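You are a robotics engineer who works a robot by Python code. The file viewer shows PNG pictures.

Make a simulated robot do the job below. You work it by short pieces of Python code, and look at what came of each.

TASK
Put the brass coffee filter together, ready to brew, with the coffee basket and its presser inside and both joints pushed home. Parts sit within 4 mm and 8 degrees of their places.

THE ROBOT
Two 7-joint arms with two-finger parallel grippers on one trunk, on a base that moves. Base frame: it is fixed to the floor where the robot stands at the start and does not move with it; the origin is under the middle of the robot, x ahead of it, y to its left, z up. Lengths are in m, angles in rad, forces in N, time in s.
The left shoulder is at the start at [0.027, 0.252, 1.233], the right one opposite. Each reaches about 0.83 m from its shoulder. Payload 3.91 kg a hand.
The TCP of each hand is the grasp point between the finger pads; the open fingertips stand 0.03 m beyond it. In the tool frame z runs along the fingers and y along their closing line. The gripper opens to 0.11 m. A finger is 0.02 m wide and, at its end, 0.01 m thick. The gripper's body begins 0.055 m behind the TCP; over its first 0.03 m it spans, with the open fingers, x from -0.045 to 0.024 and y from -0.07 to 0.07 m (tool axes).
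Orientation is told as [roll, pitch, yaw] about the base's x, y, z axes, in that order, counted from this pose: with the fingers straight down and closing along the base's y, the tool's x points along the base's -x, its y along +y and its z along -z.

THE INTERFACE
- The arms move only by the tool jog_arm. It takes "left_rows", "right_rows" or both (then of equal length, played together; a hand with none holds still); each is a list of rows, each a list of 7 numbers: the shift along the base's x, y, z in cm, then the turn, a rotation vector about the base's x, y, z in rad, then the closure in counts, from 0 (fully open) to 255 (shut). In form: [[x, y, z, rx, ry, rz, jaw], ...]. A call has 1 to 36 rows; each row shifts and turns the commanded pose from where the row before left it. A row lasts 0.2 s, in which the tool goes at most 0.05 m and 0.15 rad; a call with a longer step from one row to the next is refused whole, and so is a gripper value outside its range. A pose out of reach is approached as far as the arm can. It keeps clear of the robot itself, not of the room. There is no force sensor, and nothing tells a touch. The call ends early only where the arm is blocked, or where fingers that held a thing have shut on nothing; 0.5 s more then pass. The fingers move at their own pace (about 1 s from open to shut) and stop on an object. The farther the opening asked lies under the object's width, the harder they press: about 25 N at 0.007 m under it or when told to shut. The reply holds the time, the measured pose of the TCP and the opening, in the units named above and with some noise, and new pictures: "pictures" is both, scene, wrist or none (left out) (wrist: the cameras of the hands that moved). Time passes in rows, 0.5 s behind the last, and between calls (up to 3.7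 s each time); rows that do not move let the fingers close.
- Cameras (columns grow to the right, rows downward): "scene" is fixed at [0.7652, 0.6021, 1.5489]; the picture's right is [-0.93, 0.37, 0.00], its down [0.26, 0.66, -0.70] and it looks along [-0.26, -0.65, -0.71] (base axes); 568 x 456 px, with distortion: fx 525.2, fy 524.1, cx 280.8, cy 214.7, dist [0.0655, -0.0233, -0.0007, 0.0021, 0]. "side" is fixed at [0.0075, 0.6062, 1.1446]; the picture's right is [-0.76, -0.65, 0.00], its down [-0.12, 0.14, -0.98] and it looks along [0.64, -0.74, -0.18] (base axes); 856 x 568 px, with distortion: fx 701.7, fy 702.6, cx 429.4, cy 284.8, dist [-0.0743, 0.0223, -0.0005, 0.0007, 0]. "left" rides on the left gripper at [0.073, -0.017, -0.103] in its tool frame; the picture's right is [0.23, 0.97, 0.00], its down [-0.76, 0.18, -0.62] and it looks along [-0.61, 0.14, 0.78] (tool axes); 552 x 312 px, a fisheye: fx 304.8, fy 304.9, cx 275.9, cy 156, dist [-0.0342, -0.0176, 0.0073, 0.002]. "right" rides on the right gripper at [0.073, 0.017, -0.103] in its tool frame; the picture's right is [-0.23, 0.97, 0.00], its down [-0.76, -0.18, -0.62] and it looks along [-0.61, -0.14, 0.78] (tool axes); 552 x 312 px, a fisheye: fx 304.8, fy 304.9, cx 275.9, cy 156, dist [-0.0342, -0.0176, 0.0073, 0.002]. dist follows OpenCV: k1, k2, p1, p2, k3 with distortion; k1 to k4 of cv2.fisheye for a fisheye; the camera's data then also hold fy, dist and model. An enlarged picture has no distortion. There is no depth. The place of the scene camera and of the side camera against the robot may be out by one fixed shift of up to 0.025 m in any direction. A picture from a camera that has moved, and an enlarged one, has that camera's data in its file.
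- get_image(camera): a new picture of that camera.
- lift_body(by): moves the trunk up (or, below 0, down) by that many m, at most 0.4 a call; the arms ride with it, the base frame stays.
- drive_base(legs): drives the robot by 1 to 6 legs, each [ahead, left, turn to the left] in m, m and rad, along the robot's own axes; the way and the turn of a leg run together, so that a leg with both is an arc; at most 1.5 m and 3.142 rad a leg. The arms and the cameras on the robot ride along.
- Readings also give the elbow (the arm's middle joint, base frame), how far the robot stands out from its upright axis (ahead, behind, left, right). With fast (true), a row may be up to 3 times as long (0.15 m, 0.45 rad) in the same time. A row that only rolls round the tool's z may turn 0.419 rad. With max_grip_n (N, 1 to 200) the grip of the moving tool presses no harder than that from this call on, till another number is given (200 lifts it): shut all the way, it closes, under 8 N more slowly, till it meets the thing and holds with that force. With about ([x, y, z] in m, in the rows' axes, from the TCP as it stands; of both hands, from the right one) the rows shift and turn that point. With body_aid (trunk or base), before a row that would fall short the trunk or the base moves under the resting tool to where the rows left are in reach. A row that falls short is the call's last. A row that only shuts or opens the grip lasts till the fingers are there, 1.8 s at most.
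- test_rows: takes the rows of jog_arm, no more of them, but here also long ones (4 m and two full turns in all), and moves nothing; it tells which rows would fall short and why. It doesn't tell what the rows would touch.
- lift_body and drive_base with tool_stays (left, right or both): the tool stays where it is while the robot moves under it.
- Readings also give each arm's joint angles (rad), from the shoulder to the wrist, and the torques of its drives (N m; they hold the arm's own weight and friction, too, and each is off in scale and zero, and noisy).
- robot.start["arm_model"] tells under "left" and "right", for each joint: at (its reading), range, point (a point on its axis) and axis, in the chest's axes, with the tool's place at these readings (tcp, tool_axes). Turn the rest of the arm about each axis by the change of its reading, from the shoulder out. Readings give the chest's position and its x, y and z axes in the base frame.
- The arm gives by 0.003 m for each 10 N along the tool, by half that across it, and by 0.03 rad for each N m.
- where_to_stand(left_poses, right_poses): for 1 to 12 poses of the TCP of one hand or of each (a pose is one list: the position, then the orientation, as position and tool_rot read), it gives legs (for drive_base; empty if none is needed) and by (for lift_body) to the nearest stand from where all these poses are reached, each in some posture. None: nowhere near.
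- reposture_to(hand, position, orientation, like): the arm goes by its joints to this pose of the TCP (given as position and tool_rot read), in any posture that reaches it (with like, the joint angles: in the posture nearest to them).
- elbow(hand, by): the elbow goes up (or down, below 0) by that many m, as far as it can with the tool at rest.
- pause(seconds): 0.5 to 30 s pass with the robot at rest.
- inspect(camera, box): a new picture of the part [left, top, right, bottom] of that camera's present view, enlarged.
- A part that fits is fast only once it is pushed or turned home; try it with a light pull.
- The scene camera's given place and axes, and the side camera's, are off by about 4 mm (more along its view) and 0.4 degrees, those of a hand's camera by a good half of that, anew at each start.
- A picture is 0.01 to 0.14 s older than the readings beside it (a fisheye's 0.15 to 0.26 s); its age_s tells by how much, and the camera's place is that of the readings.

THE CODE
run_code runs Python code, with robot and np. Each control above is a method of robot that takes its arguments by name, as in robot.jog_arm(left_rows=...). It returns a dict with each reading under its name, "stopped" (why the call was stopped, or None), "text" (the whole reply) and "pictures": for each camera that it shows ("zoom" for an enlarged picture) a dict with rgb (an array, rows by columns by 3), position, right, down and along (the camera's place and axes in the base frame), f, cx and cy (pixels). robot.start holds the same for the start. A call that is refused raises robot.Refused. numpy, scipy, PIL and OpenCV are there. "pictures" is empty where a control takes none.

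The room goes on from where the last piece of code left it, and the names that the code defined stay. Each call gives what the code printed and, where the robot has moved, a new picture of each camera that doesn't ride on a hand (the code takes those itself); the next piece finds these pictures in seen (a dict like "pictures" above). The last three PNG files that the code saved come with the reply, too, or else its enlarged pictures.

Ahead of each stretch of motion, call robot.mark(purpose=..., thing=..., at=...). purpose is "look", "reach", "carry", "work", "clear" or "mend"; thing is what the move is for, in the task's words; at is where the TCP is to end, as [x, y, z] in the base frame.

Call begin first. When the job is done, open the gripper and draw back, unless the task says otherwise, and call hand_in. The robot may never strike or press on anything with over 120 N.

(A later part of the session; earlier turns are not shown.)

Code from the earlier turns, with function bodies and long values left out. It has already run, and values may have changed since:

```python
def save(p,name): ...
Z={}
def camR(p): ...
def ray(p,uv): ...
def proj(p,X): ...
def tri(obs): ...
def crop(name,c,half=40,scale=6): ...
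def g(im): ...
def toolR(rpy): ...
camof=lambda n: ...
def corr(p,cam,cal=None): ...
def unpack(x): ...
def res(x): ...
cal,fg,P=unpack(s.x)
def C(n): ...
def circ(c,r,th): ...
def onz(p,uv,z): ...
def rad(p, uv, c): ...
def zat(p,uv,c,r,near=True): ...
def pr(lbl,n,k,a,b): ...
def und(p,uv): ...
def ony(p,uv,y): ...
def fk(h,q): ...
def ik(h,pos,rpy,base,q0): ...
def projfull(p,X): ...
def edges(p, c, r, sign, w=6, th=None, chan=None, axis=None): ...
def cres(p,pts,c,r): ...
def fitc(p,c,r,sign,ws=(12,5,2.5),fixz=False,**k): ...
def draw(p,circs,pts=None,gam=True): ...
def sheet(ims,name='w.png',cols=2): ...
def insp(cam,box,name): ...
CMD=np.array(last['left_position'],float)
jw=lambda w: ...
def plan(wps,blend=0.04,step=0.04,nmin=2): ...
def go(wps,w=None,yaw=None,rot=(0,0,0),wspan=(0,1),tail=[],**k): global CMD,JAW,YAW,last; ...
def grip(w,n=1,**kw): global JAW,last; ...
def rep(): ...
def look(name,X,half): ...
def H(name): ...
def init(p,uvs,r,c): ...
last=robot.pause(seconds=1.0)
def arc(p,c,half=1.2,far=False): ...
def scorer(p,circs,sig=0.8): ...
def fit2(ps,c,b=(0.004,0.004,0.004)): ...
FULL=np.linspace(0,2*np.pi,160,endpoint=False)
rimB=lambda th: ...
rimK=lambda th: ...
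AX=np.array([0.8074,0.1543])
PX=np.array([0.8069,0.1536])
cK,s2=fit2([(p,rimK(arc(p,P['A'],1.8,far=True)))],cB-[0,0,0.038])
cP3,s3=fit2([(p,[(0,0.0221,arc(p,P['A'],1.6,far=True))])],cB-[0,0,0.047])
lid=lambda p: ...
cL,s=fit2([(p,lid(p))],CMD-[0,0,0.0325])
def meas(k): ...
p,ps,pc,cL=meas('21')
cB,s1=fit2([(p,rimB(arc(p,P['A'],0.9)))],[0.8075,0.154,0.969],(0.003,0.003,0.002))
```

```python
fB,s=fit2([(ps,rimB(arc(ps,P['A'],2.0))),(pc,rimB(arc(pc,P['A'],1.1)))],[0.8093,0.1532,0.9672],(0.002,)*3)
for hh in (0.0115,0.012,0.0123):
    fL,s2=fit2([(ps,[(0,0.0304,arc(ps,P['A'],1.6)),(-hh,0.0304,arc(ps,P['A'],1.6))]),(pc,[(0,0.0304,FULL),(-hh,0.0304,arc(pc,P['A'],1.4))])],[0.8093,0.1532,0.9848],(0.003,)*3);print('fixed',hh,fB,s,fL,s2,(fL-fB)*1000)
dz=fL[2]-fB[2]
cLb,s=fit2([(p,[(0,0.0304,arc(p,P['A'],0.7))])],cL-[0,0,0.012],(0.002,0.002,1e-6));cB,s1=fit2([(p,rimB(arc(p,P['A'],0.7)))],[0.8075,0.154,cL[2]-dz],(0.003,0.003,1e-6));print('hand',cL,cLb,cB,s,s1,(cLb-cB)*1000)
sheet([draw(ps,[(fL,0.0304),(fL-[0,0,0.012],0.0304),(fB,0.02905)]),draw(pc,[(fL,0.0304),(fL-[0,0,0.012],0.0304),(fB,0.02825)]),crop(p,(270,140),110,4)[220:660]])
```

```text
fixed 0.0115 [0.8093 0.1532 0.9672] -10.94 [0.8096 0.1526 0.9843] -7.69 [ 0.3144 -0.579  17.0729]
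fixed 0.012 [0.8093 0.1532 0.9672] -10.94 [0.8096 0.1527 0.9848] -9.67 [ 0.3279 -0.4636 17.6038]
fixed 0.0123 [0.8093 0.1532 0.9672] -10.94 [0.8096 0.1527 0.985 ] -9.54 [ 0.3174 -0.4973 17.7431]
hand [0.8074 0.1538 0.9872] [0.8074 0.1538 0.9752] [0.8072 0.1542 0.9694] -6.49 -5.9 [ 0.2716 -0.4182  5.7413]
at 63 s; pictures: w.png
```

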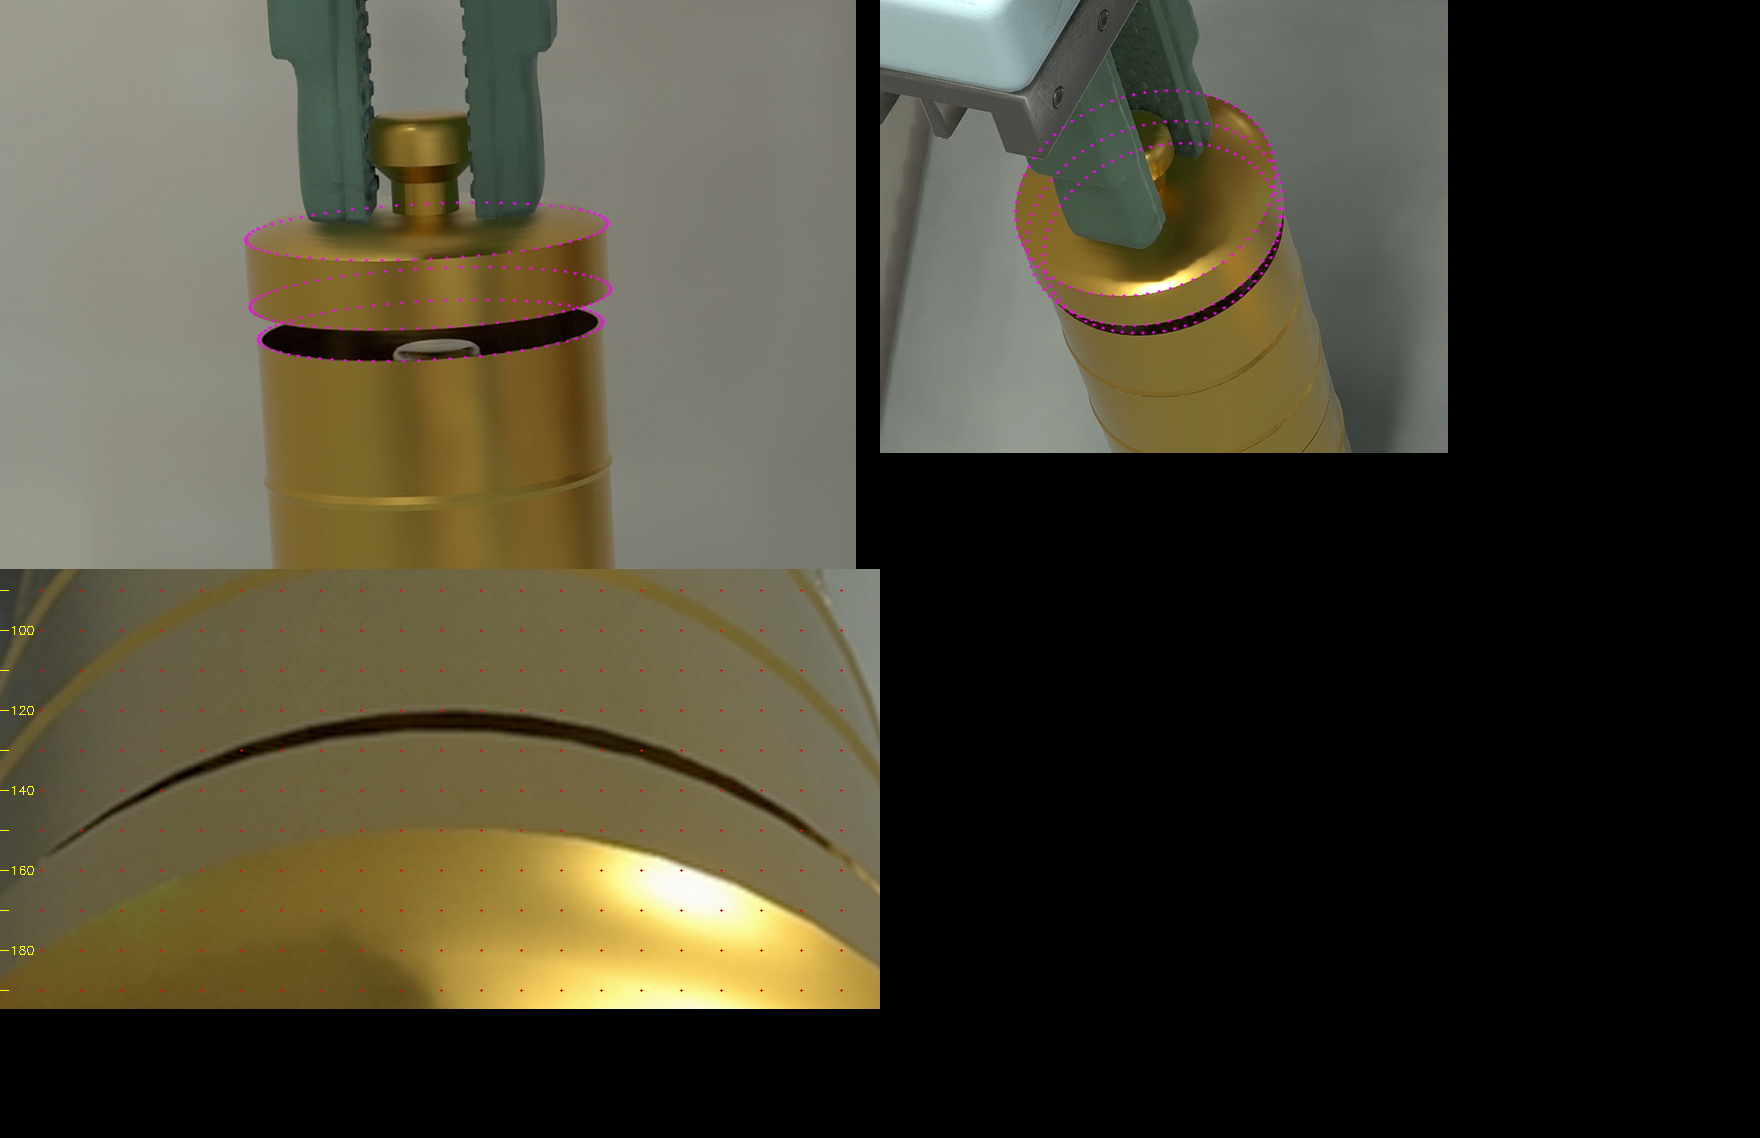

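```python
LX=np.array([0.8067,0.15445])
robot.mark(purpose='work',thing='lid pushed home on the upper chamber',at=[*map(float,LX),0.996])
go([[*LX,1.0165],[*LX,1.008]],blend=0.002,step=0.004)
def mlid(k):
    p,ps,pc,cL=meas(k)
    fL,s2=fit2([(ps,[(0,0.0304,arc(ps,P['A'],1.6)),(-0.012,0.0304,arc(ps,P['A'],1.6))]),(pc,[(0,0.0304,FULL),(-0.012,0.0304,arc(pc,P['A'],1.4))])],[0.8093,0.1532,last['left_position'][2]-0.0341],(0.003,0.003,0.004));print('lid edge over rim',(fL-fB)*1000,s2)
    return [draw(ps,[(fL,0.0304),(fB,0.02905)]),g(pc['rgb']),g(p['rgb'])]
sheet(mlid('22'))
```

```text
t 64.3 cmd [0.8067 0.1545 1.008 ] pos [0.806, 0.1546, 1.0091] rot [0.002, 0.0, -0.612] w 0.0168 stop None 
   q [1.655, 1.002, -1.415, 1.138, 1.484, -1.555, 0.133] tq [15.03, 2.08, 6.85, 0.06, -0.01, 0.03, -0.12] elbow [0.5619, 0.3396, 1.2051] chest [0.081, 0.0475, 1.2388]
L [0.8071 0.1542 0.9763] [ 0.0004 -0.0002 -0.0317] -3.28
lid edge over rim [-0.3044  0.4168  7.1083] -6.31
at 64 s; pictures: scene, side, w.png
```

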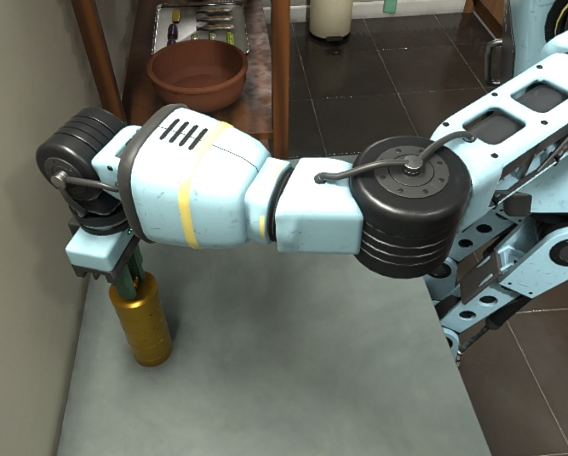

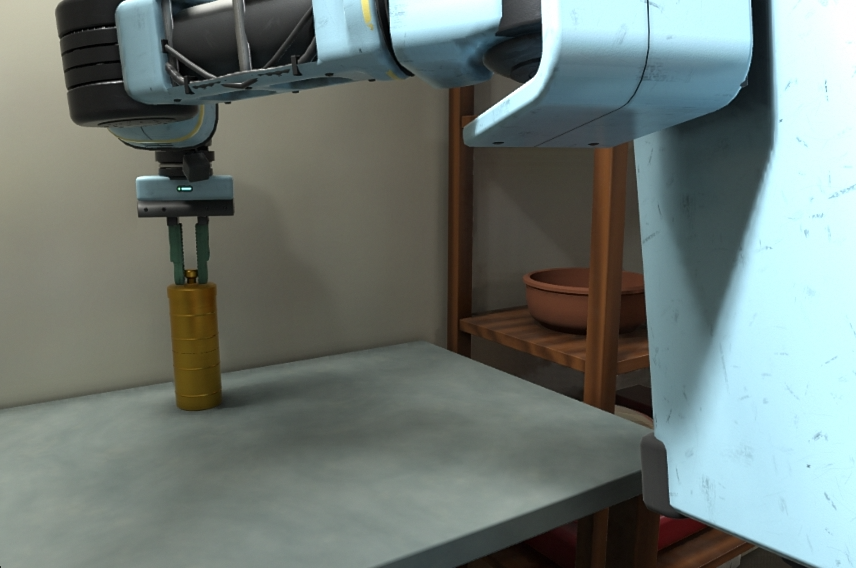

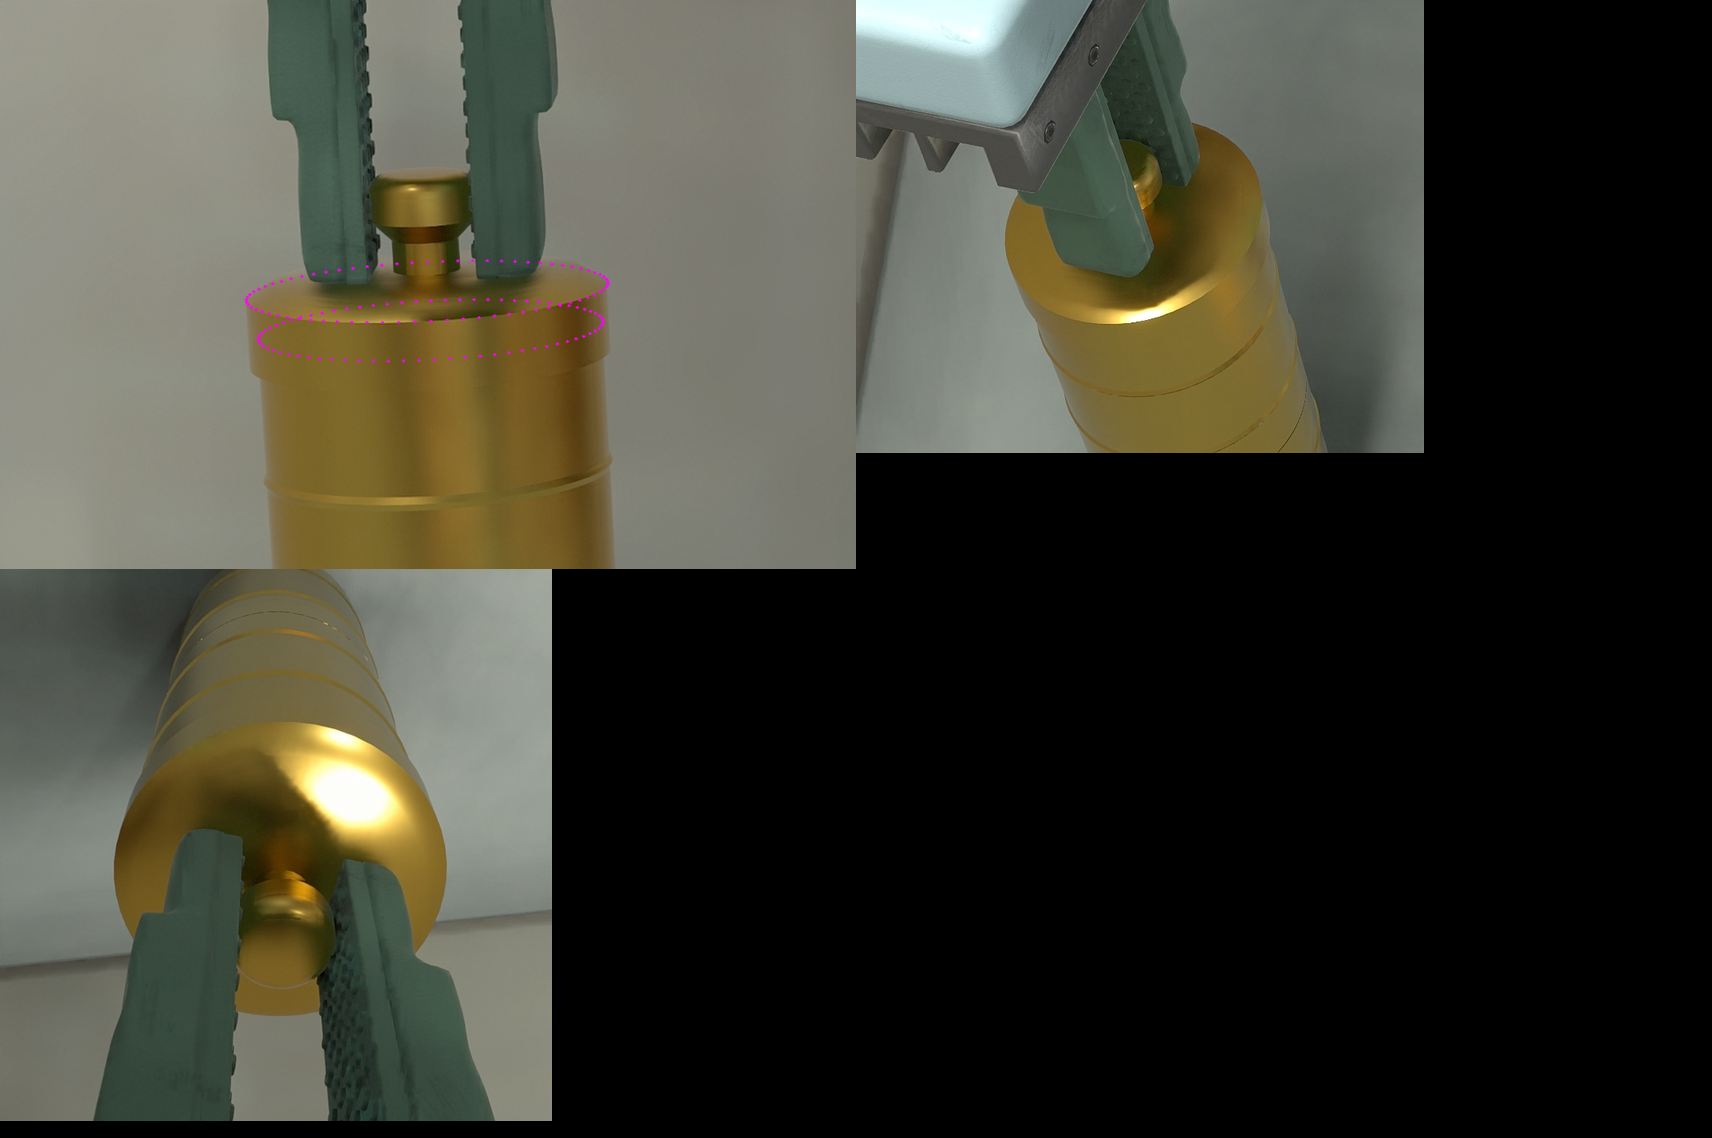

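```python
LX=np.array([0.8069,0.1542])
go([[*LX,0.995]],step=0.004)
sheet(mlid('23'))
```

```text
t 65.5 cmd [0.8069 0.1542 0.995 ] pos [0.806, 0.1527, 1.0016] rot [0.001, -0.002, -0.612] w 0.0168 stop None 
   q [1.639, 0.998, -1.414, 1.131, 1.48, -1.539, 0.129] tq [9.93, 1.75, 3.8, 0.36, 0.32, 0.06, -0.08] elbow [0.5588, 0.3404, 1.2067] chest [0.0802, 0.0471, 1.2378]
L [0.8073 0.154  0.963 ] [ 0.0004 -0.0002 -0.032 ] -3.38
lid edge over rim [-0.2534 -0.1613  1.5484] -6.34
at 66 s; pictures: scene, side, w.png
```

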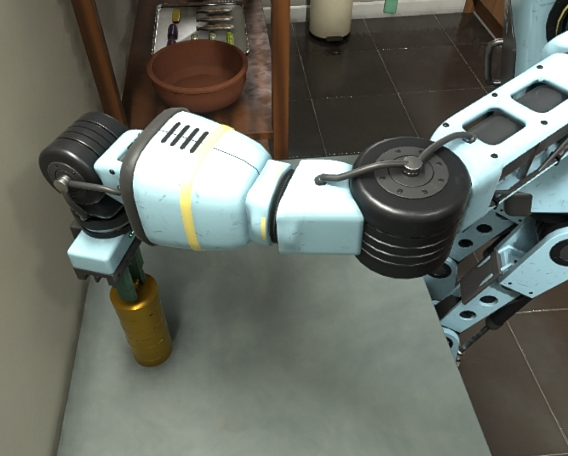

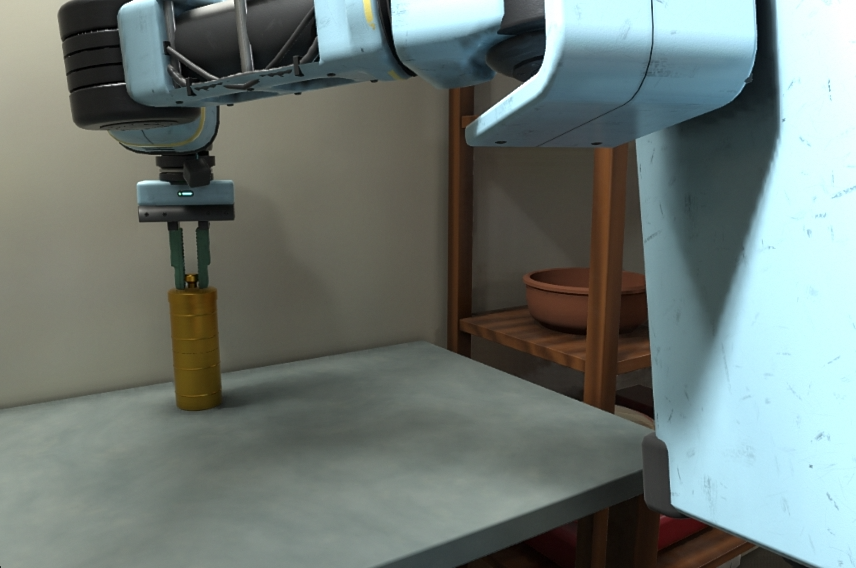

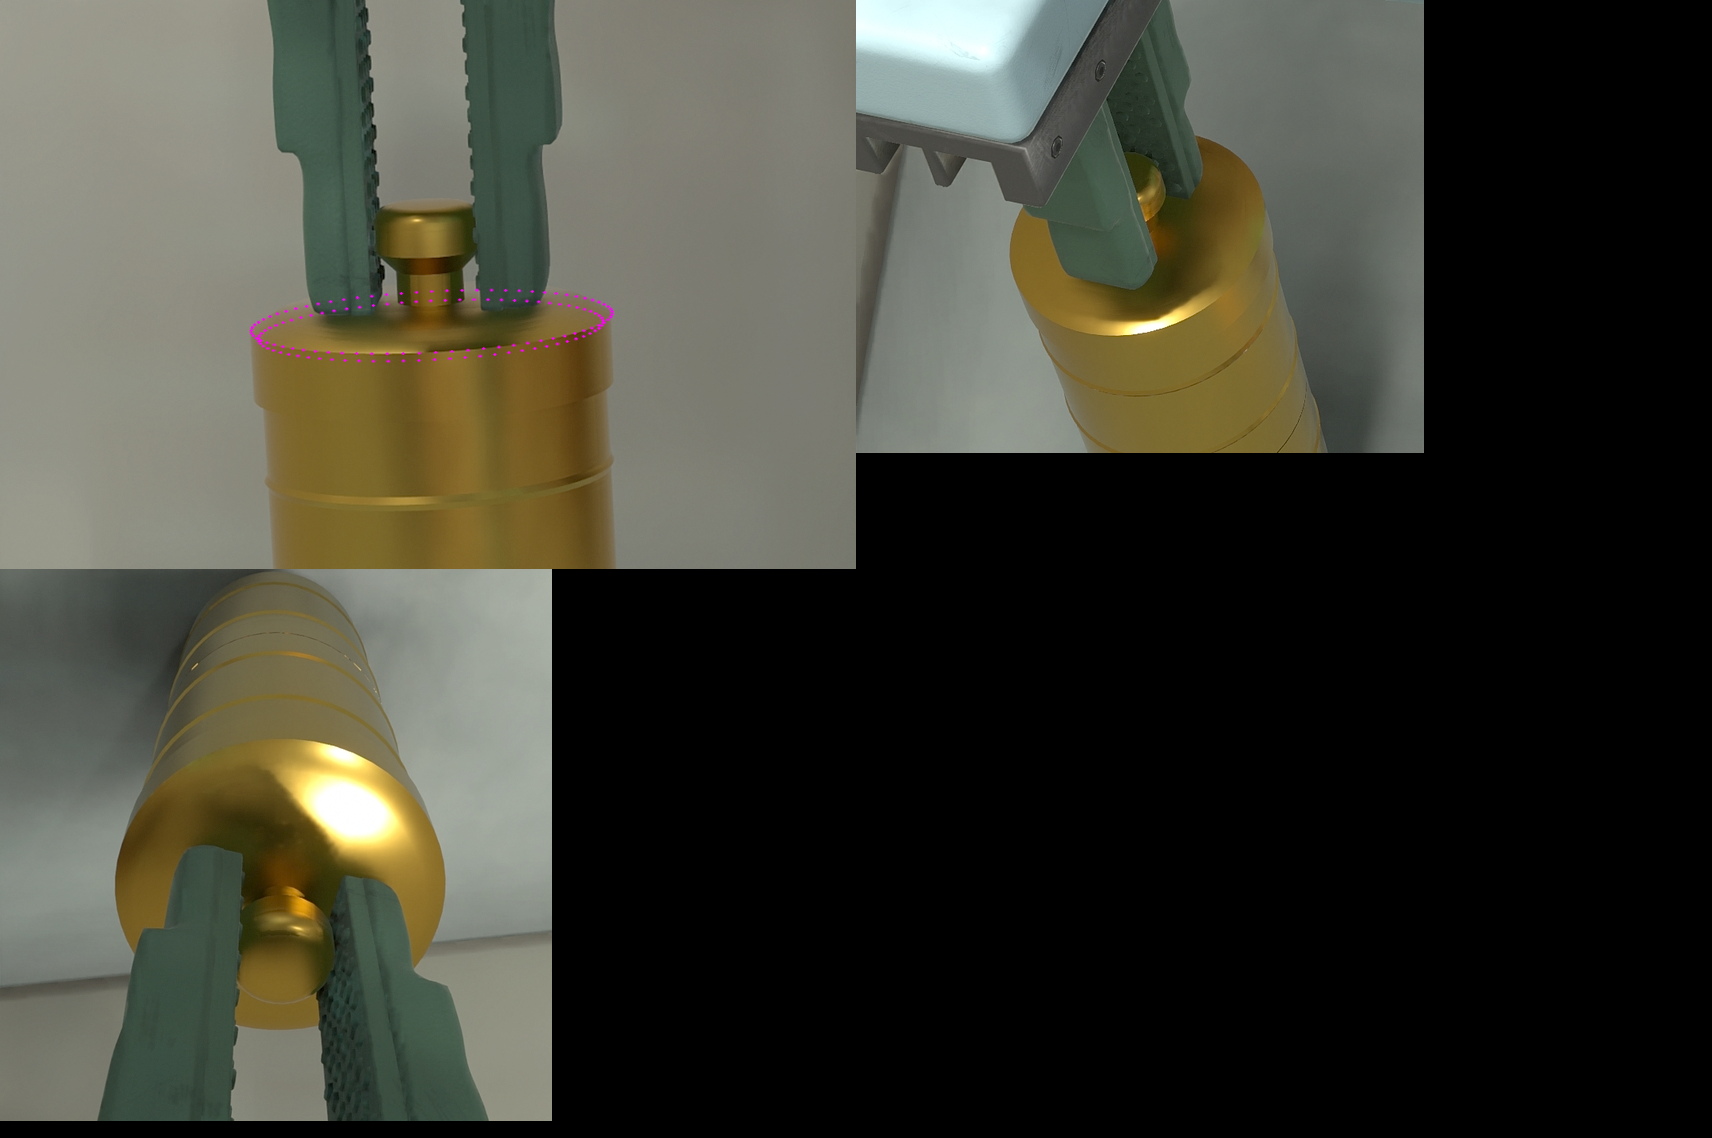

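```python
look('sF23',[*P['A'][:2],0.905],78)
robot.mark(purpose='work',thing='light pull on the lid',at=[*map(float,LX),1.007])
go([[*LX,1.007]],step=0.005,tail=[0.0])
ims=mlid('24');look('sF24',[*P['A'][:2],0.905],78)
sheet([g(Z['sF23']['rgb']),g(Z['sF24']['rgb'])]+ims[:2])
```

```text
t 66.7 cmd [0.8069 0.1542 1.007 ] pos [0.8073, 0.154, 1.0081] rot [0.001, 0.001, -0.613] w 0.0168 stop None 
   q [1.67, 1.004, -1.449, 1.138, 1.499, -1.543, 0.133] tq [17.24, 2.76, 7.87, 0.25, -0.06, 0.03, -0.09] elbow [0.5616, 0.34, 1.2067] chest [0.0817, 0.0468, 1.2381]
L [0.8073 0.154  0.9752] [ 0.0004 -0.0002 -0.0318] -3.31
lid edge over rim [-0.0443  0.587   5.1512] -6.35
at 67 s; pictures: scene, side, w.png
```

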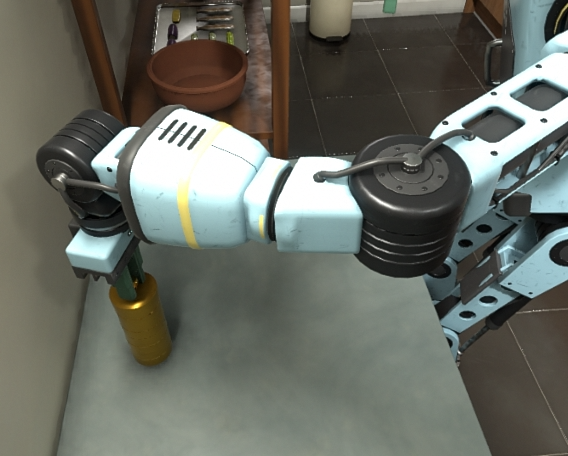

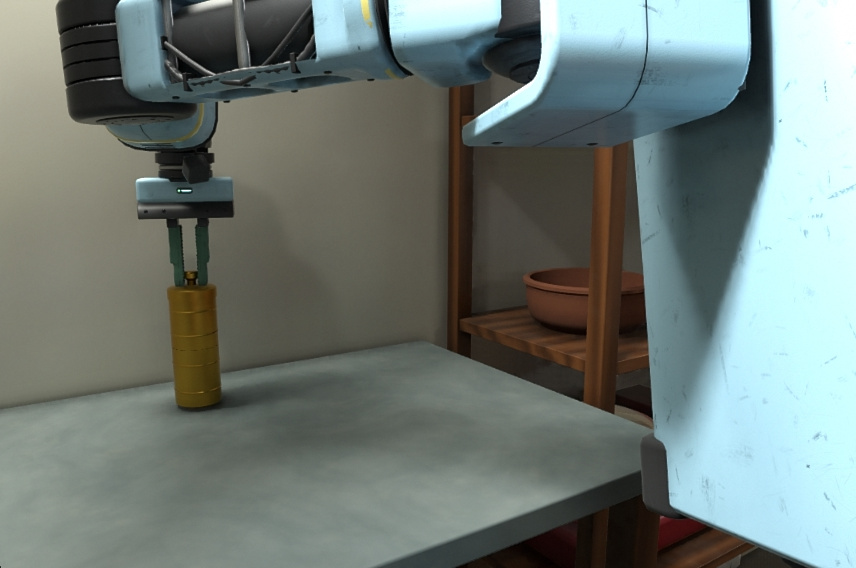

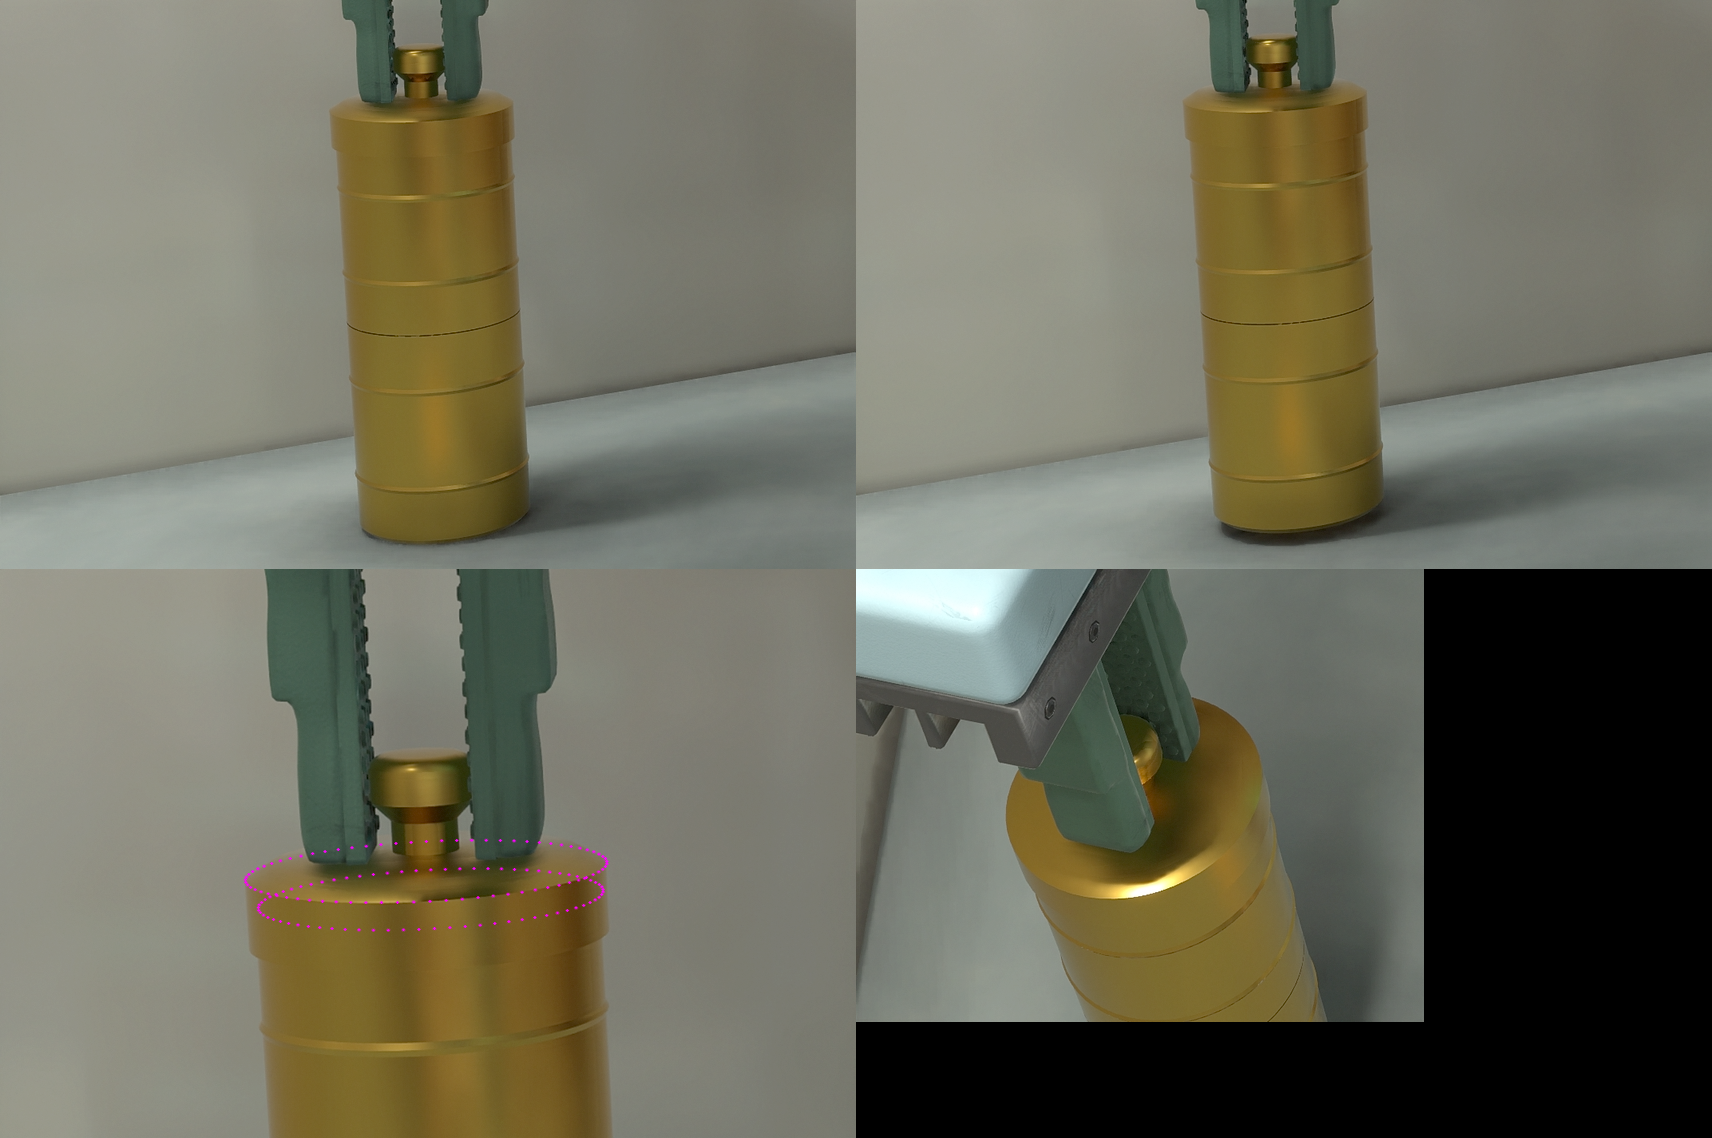

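```python
robot.mark(purpose='carry',thing='assembled brass coffee filter',at=[*map(float,LX),1.002])
go([[*LX,1.0018]],step=0.005)
robot.mark(purpose='clear',thing='assembled brass coffee filter',at=[0.66,0.09,1.12])
grip(0.05,n=2)
go([[*LX,1.09],[0.66,0.09,1.12]],blend=0.045,w=0.11,wspan=(0,0.6))
look('sF25',[*P['A'][:2],0.905],78);look('sL25',[*AX,0.975],40);look('cL25',[*AX,0.97],42);look('sJ25',P['A'],35)
ps,pc=C('sL25'),C('cL25')
fL,s2=fit2([(ps,[(0,0.0304,arc(ps,P['A'],1.6)),(-0.012,0.0304,arc(ps,P['A'],1.6))]),(pc,[(0,0.0304,FULL),(-0.012,0.0304,arc(pc,P['A'],1.4))])],fB+[0,0,0.002],(0.003,0.003,0.004));print('lid edge over rim',(fL-fB)*1000,s2)
sheet([g(Z[n]['rgb']) for n in ('sF25','sL25','sJ25','cL25')])
```

```text
t 67.3 cmd [0.8069 0.1542 1.0018] pos [0.8076, 0.1542, 1.0029] rot [0.001, 0.0, -0.614] w 0.0168 stop None 
   q [1.66, 1.0, -1.447, 1.131, 1.497, -1.532, 0.131] tq [15.87, 2.01, 7.3, 0.35, 0.06, -0.06, -0.07] elbow [0.5603, 0.3386, 1.2046] chest [0.0816, 0.0469, 1.2383]
t 68.2 cmd [0.8069 0.1542 1.0018] pos [0.8075, 0.1548, 1.0014] rot [0.001, -0.001, -0.614] w 0.0496 stop None 
   q [1.66, 1.004, -1.447, 1.138, 1.497, -1.532, 0.134] tq [15.44, 1.55, 6.52, -0.14, 0.0, -0.02, -0.05] elbow [0.5597, 0.3418, 1.204] chest [0.0813, 0.0468, 1.2382]
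t 70.4 cmd [0.66 0.09 1.12] pos [0.6598, 0.0897, 1.1197] rot [0.002, 0.001, -0.616] w 0.1098 stop None 
   q [1.826, 1.1, -1.354, 1.78, 1.623, -1.792, 0.686] tq [13.17, -0.39, 7.36, -0.66, 0.1, -0.08, -0.1] elbow [0.5515, 0.3707, 1.2377] chest [0.0817, 0.0466, 1.2377]
lid edge over rim [ 0.4427 -0.4465  0.9513] -8.34
at 70 s; pictures: scene, side, w.png
```

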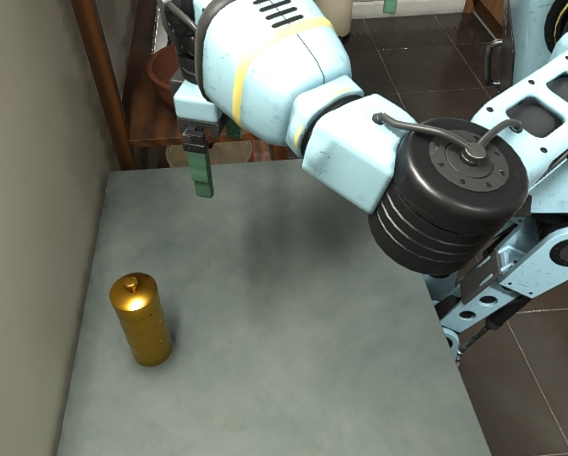

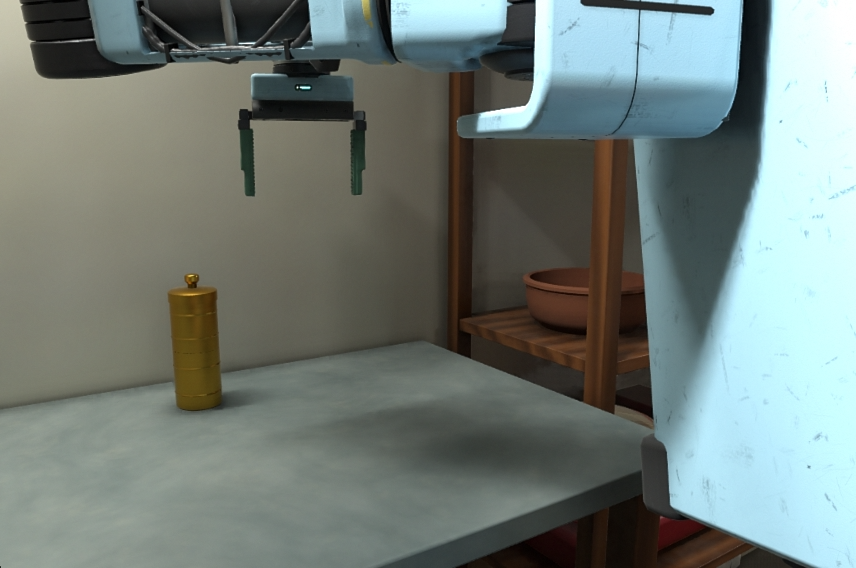

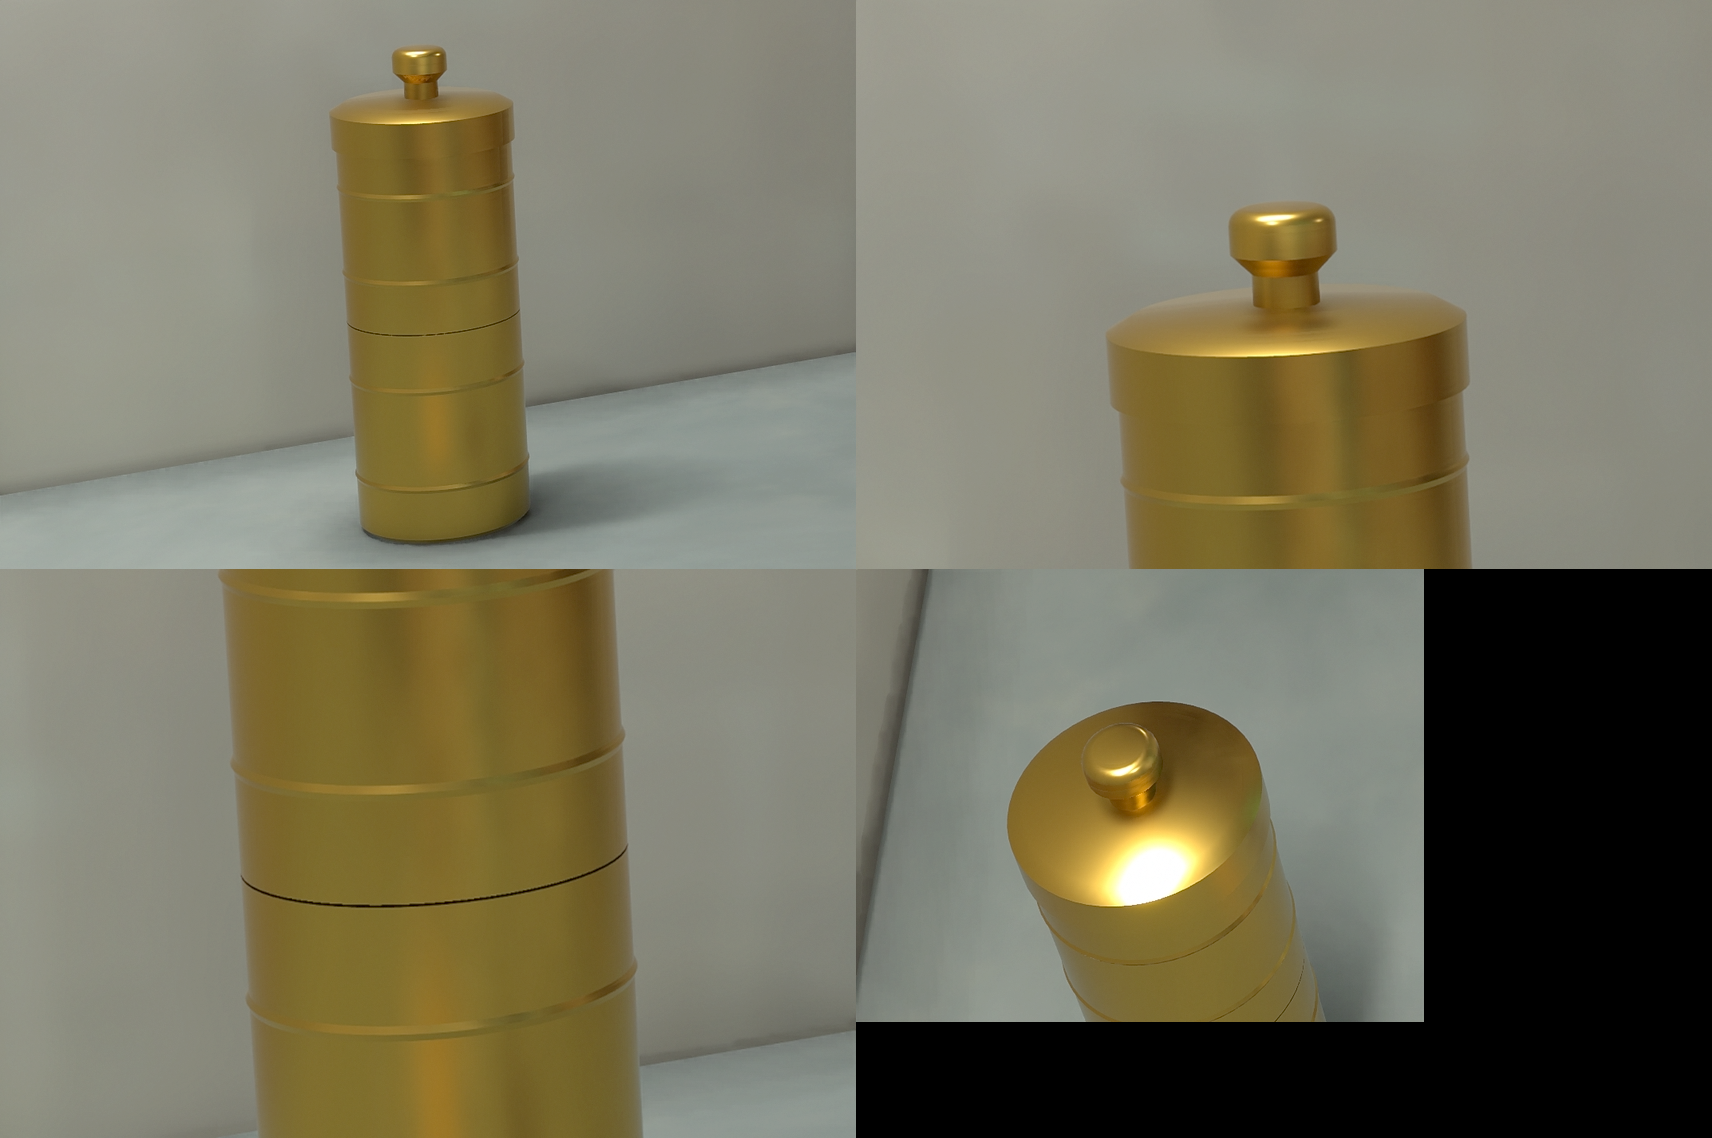

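Request:
hand_in()

```text
Handed in.
```

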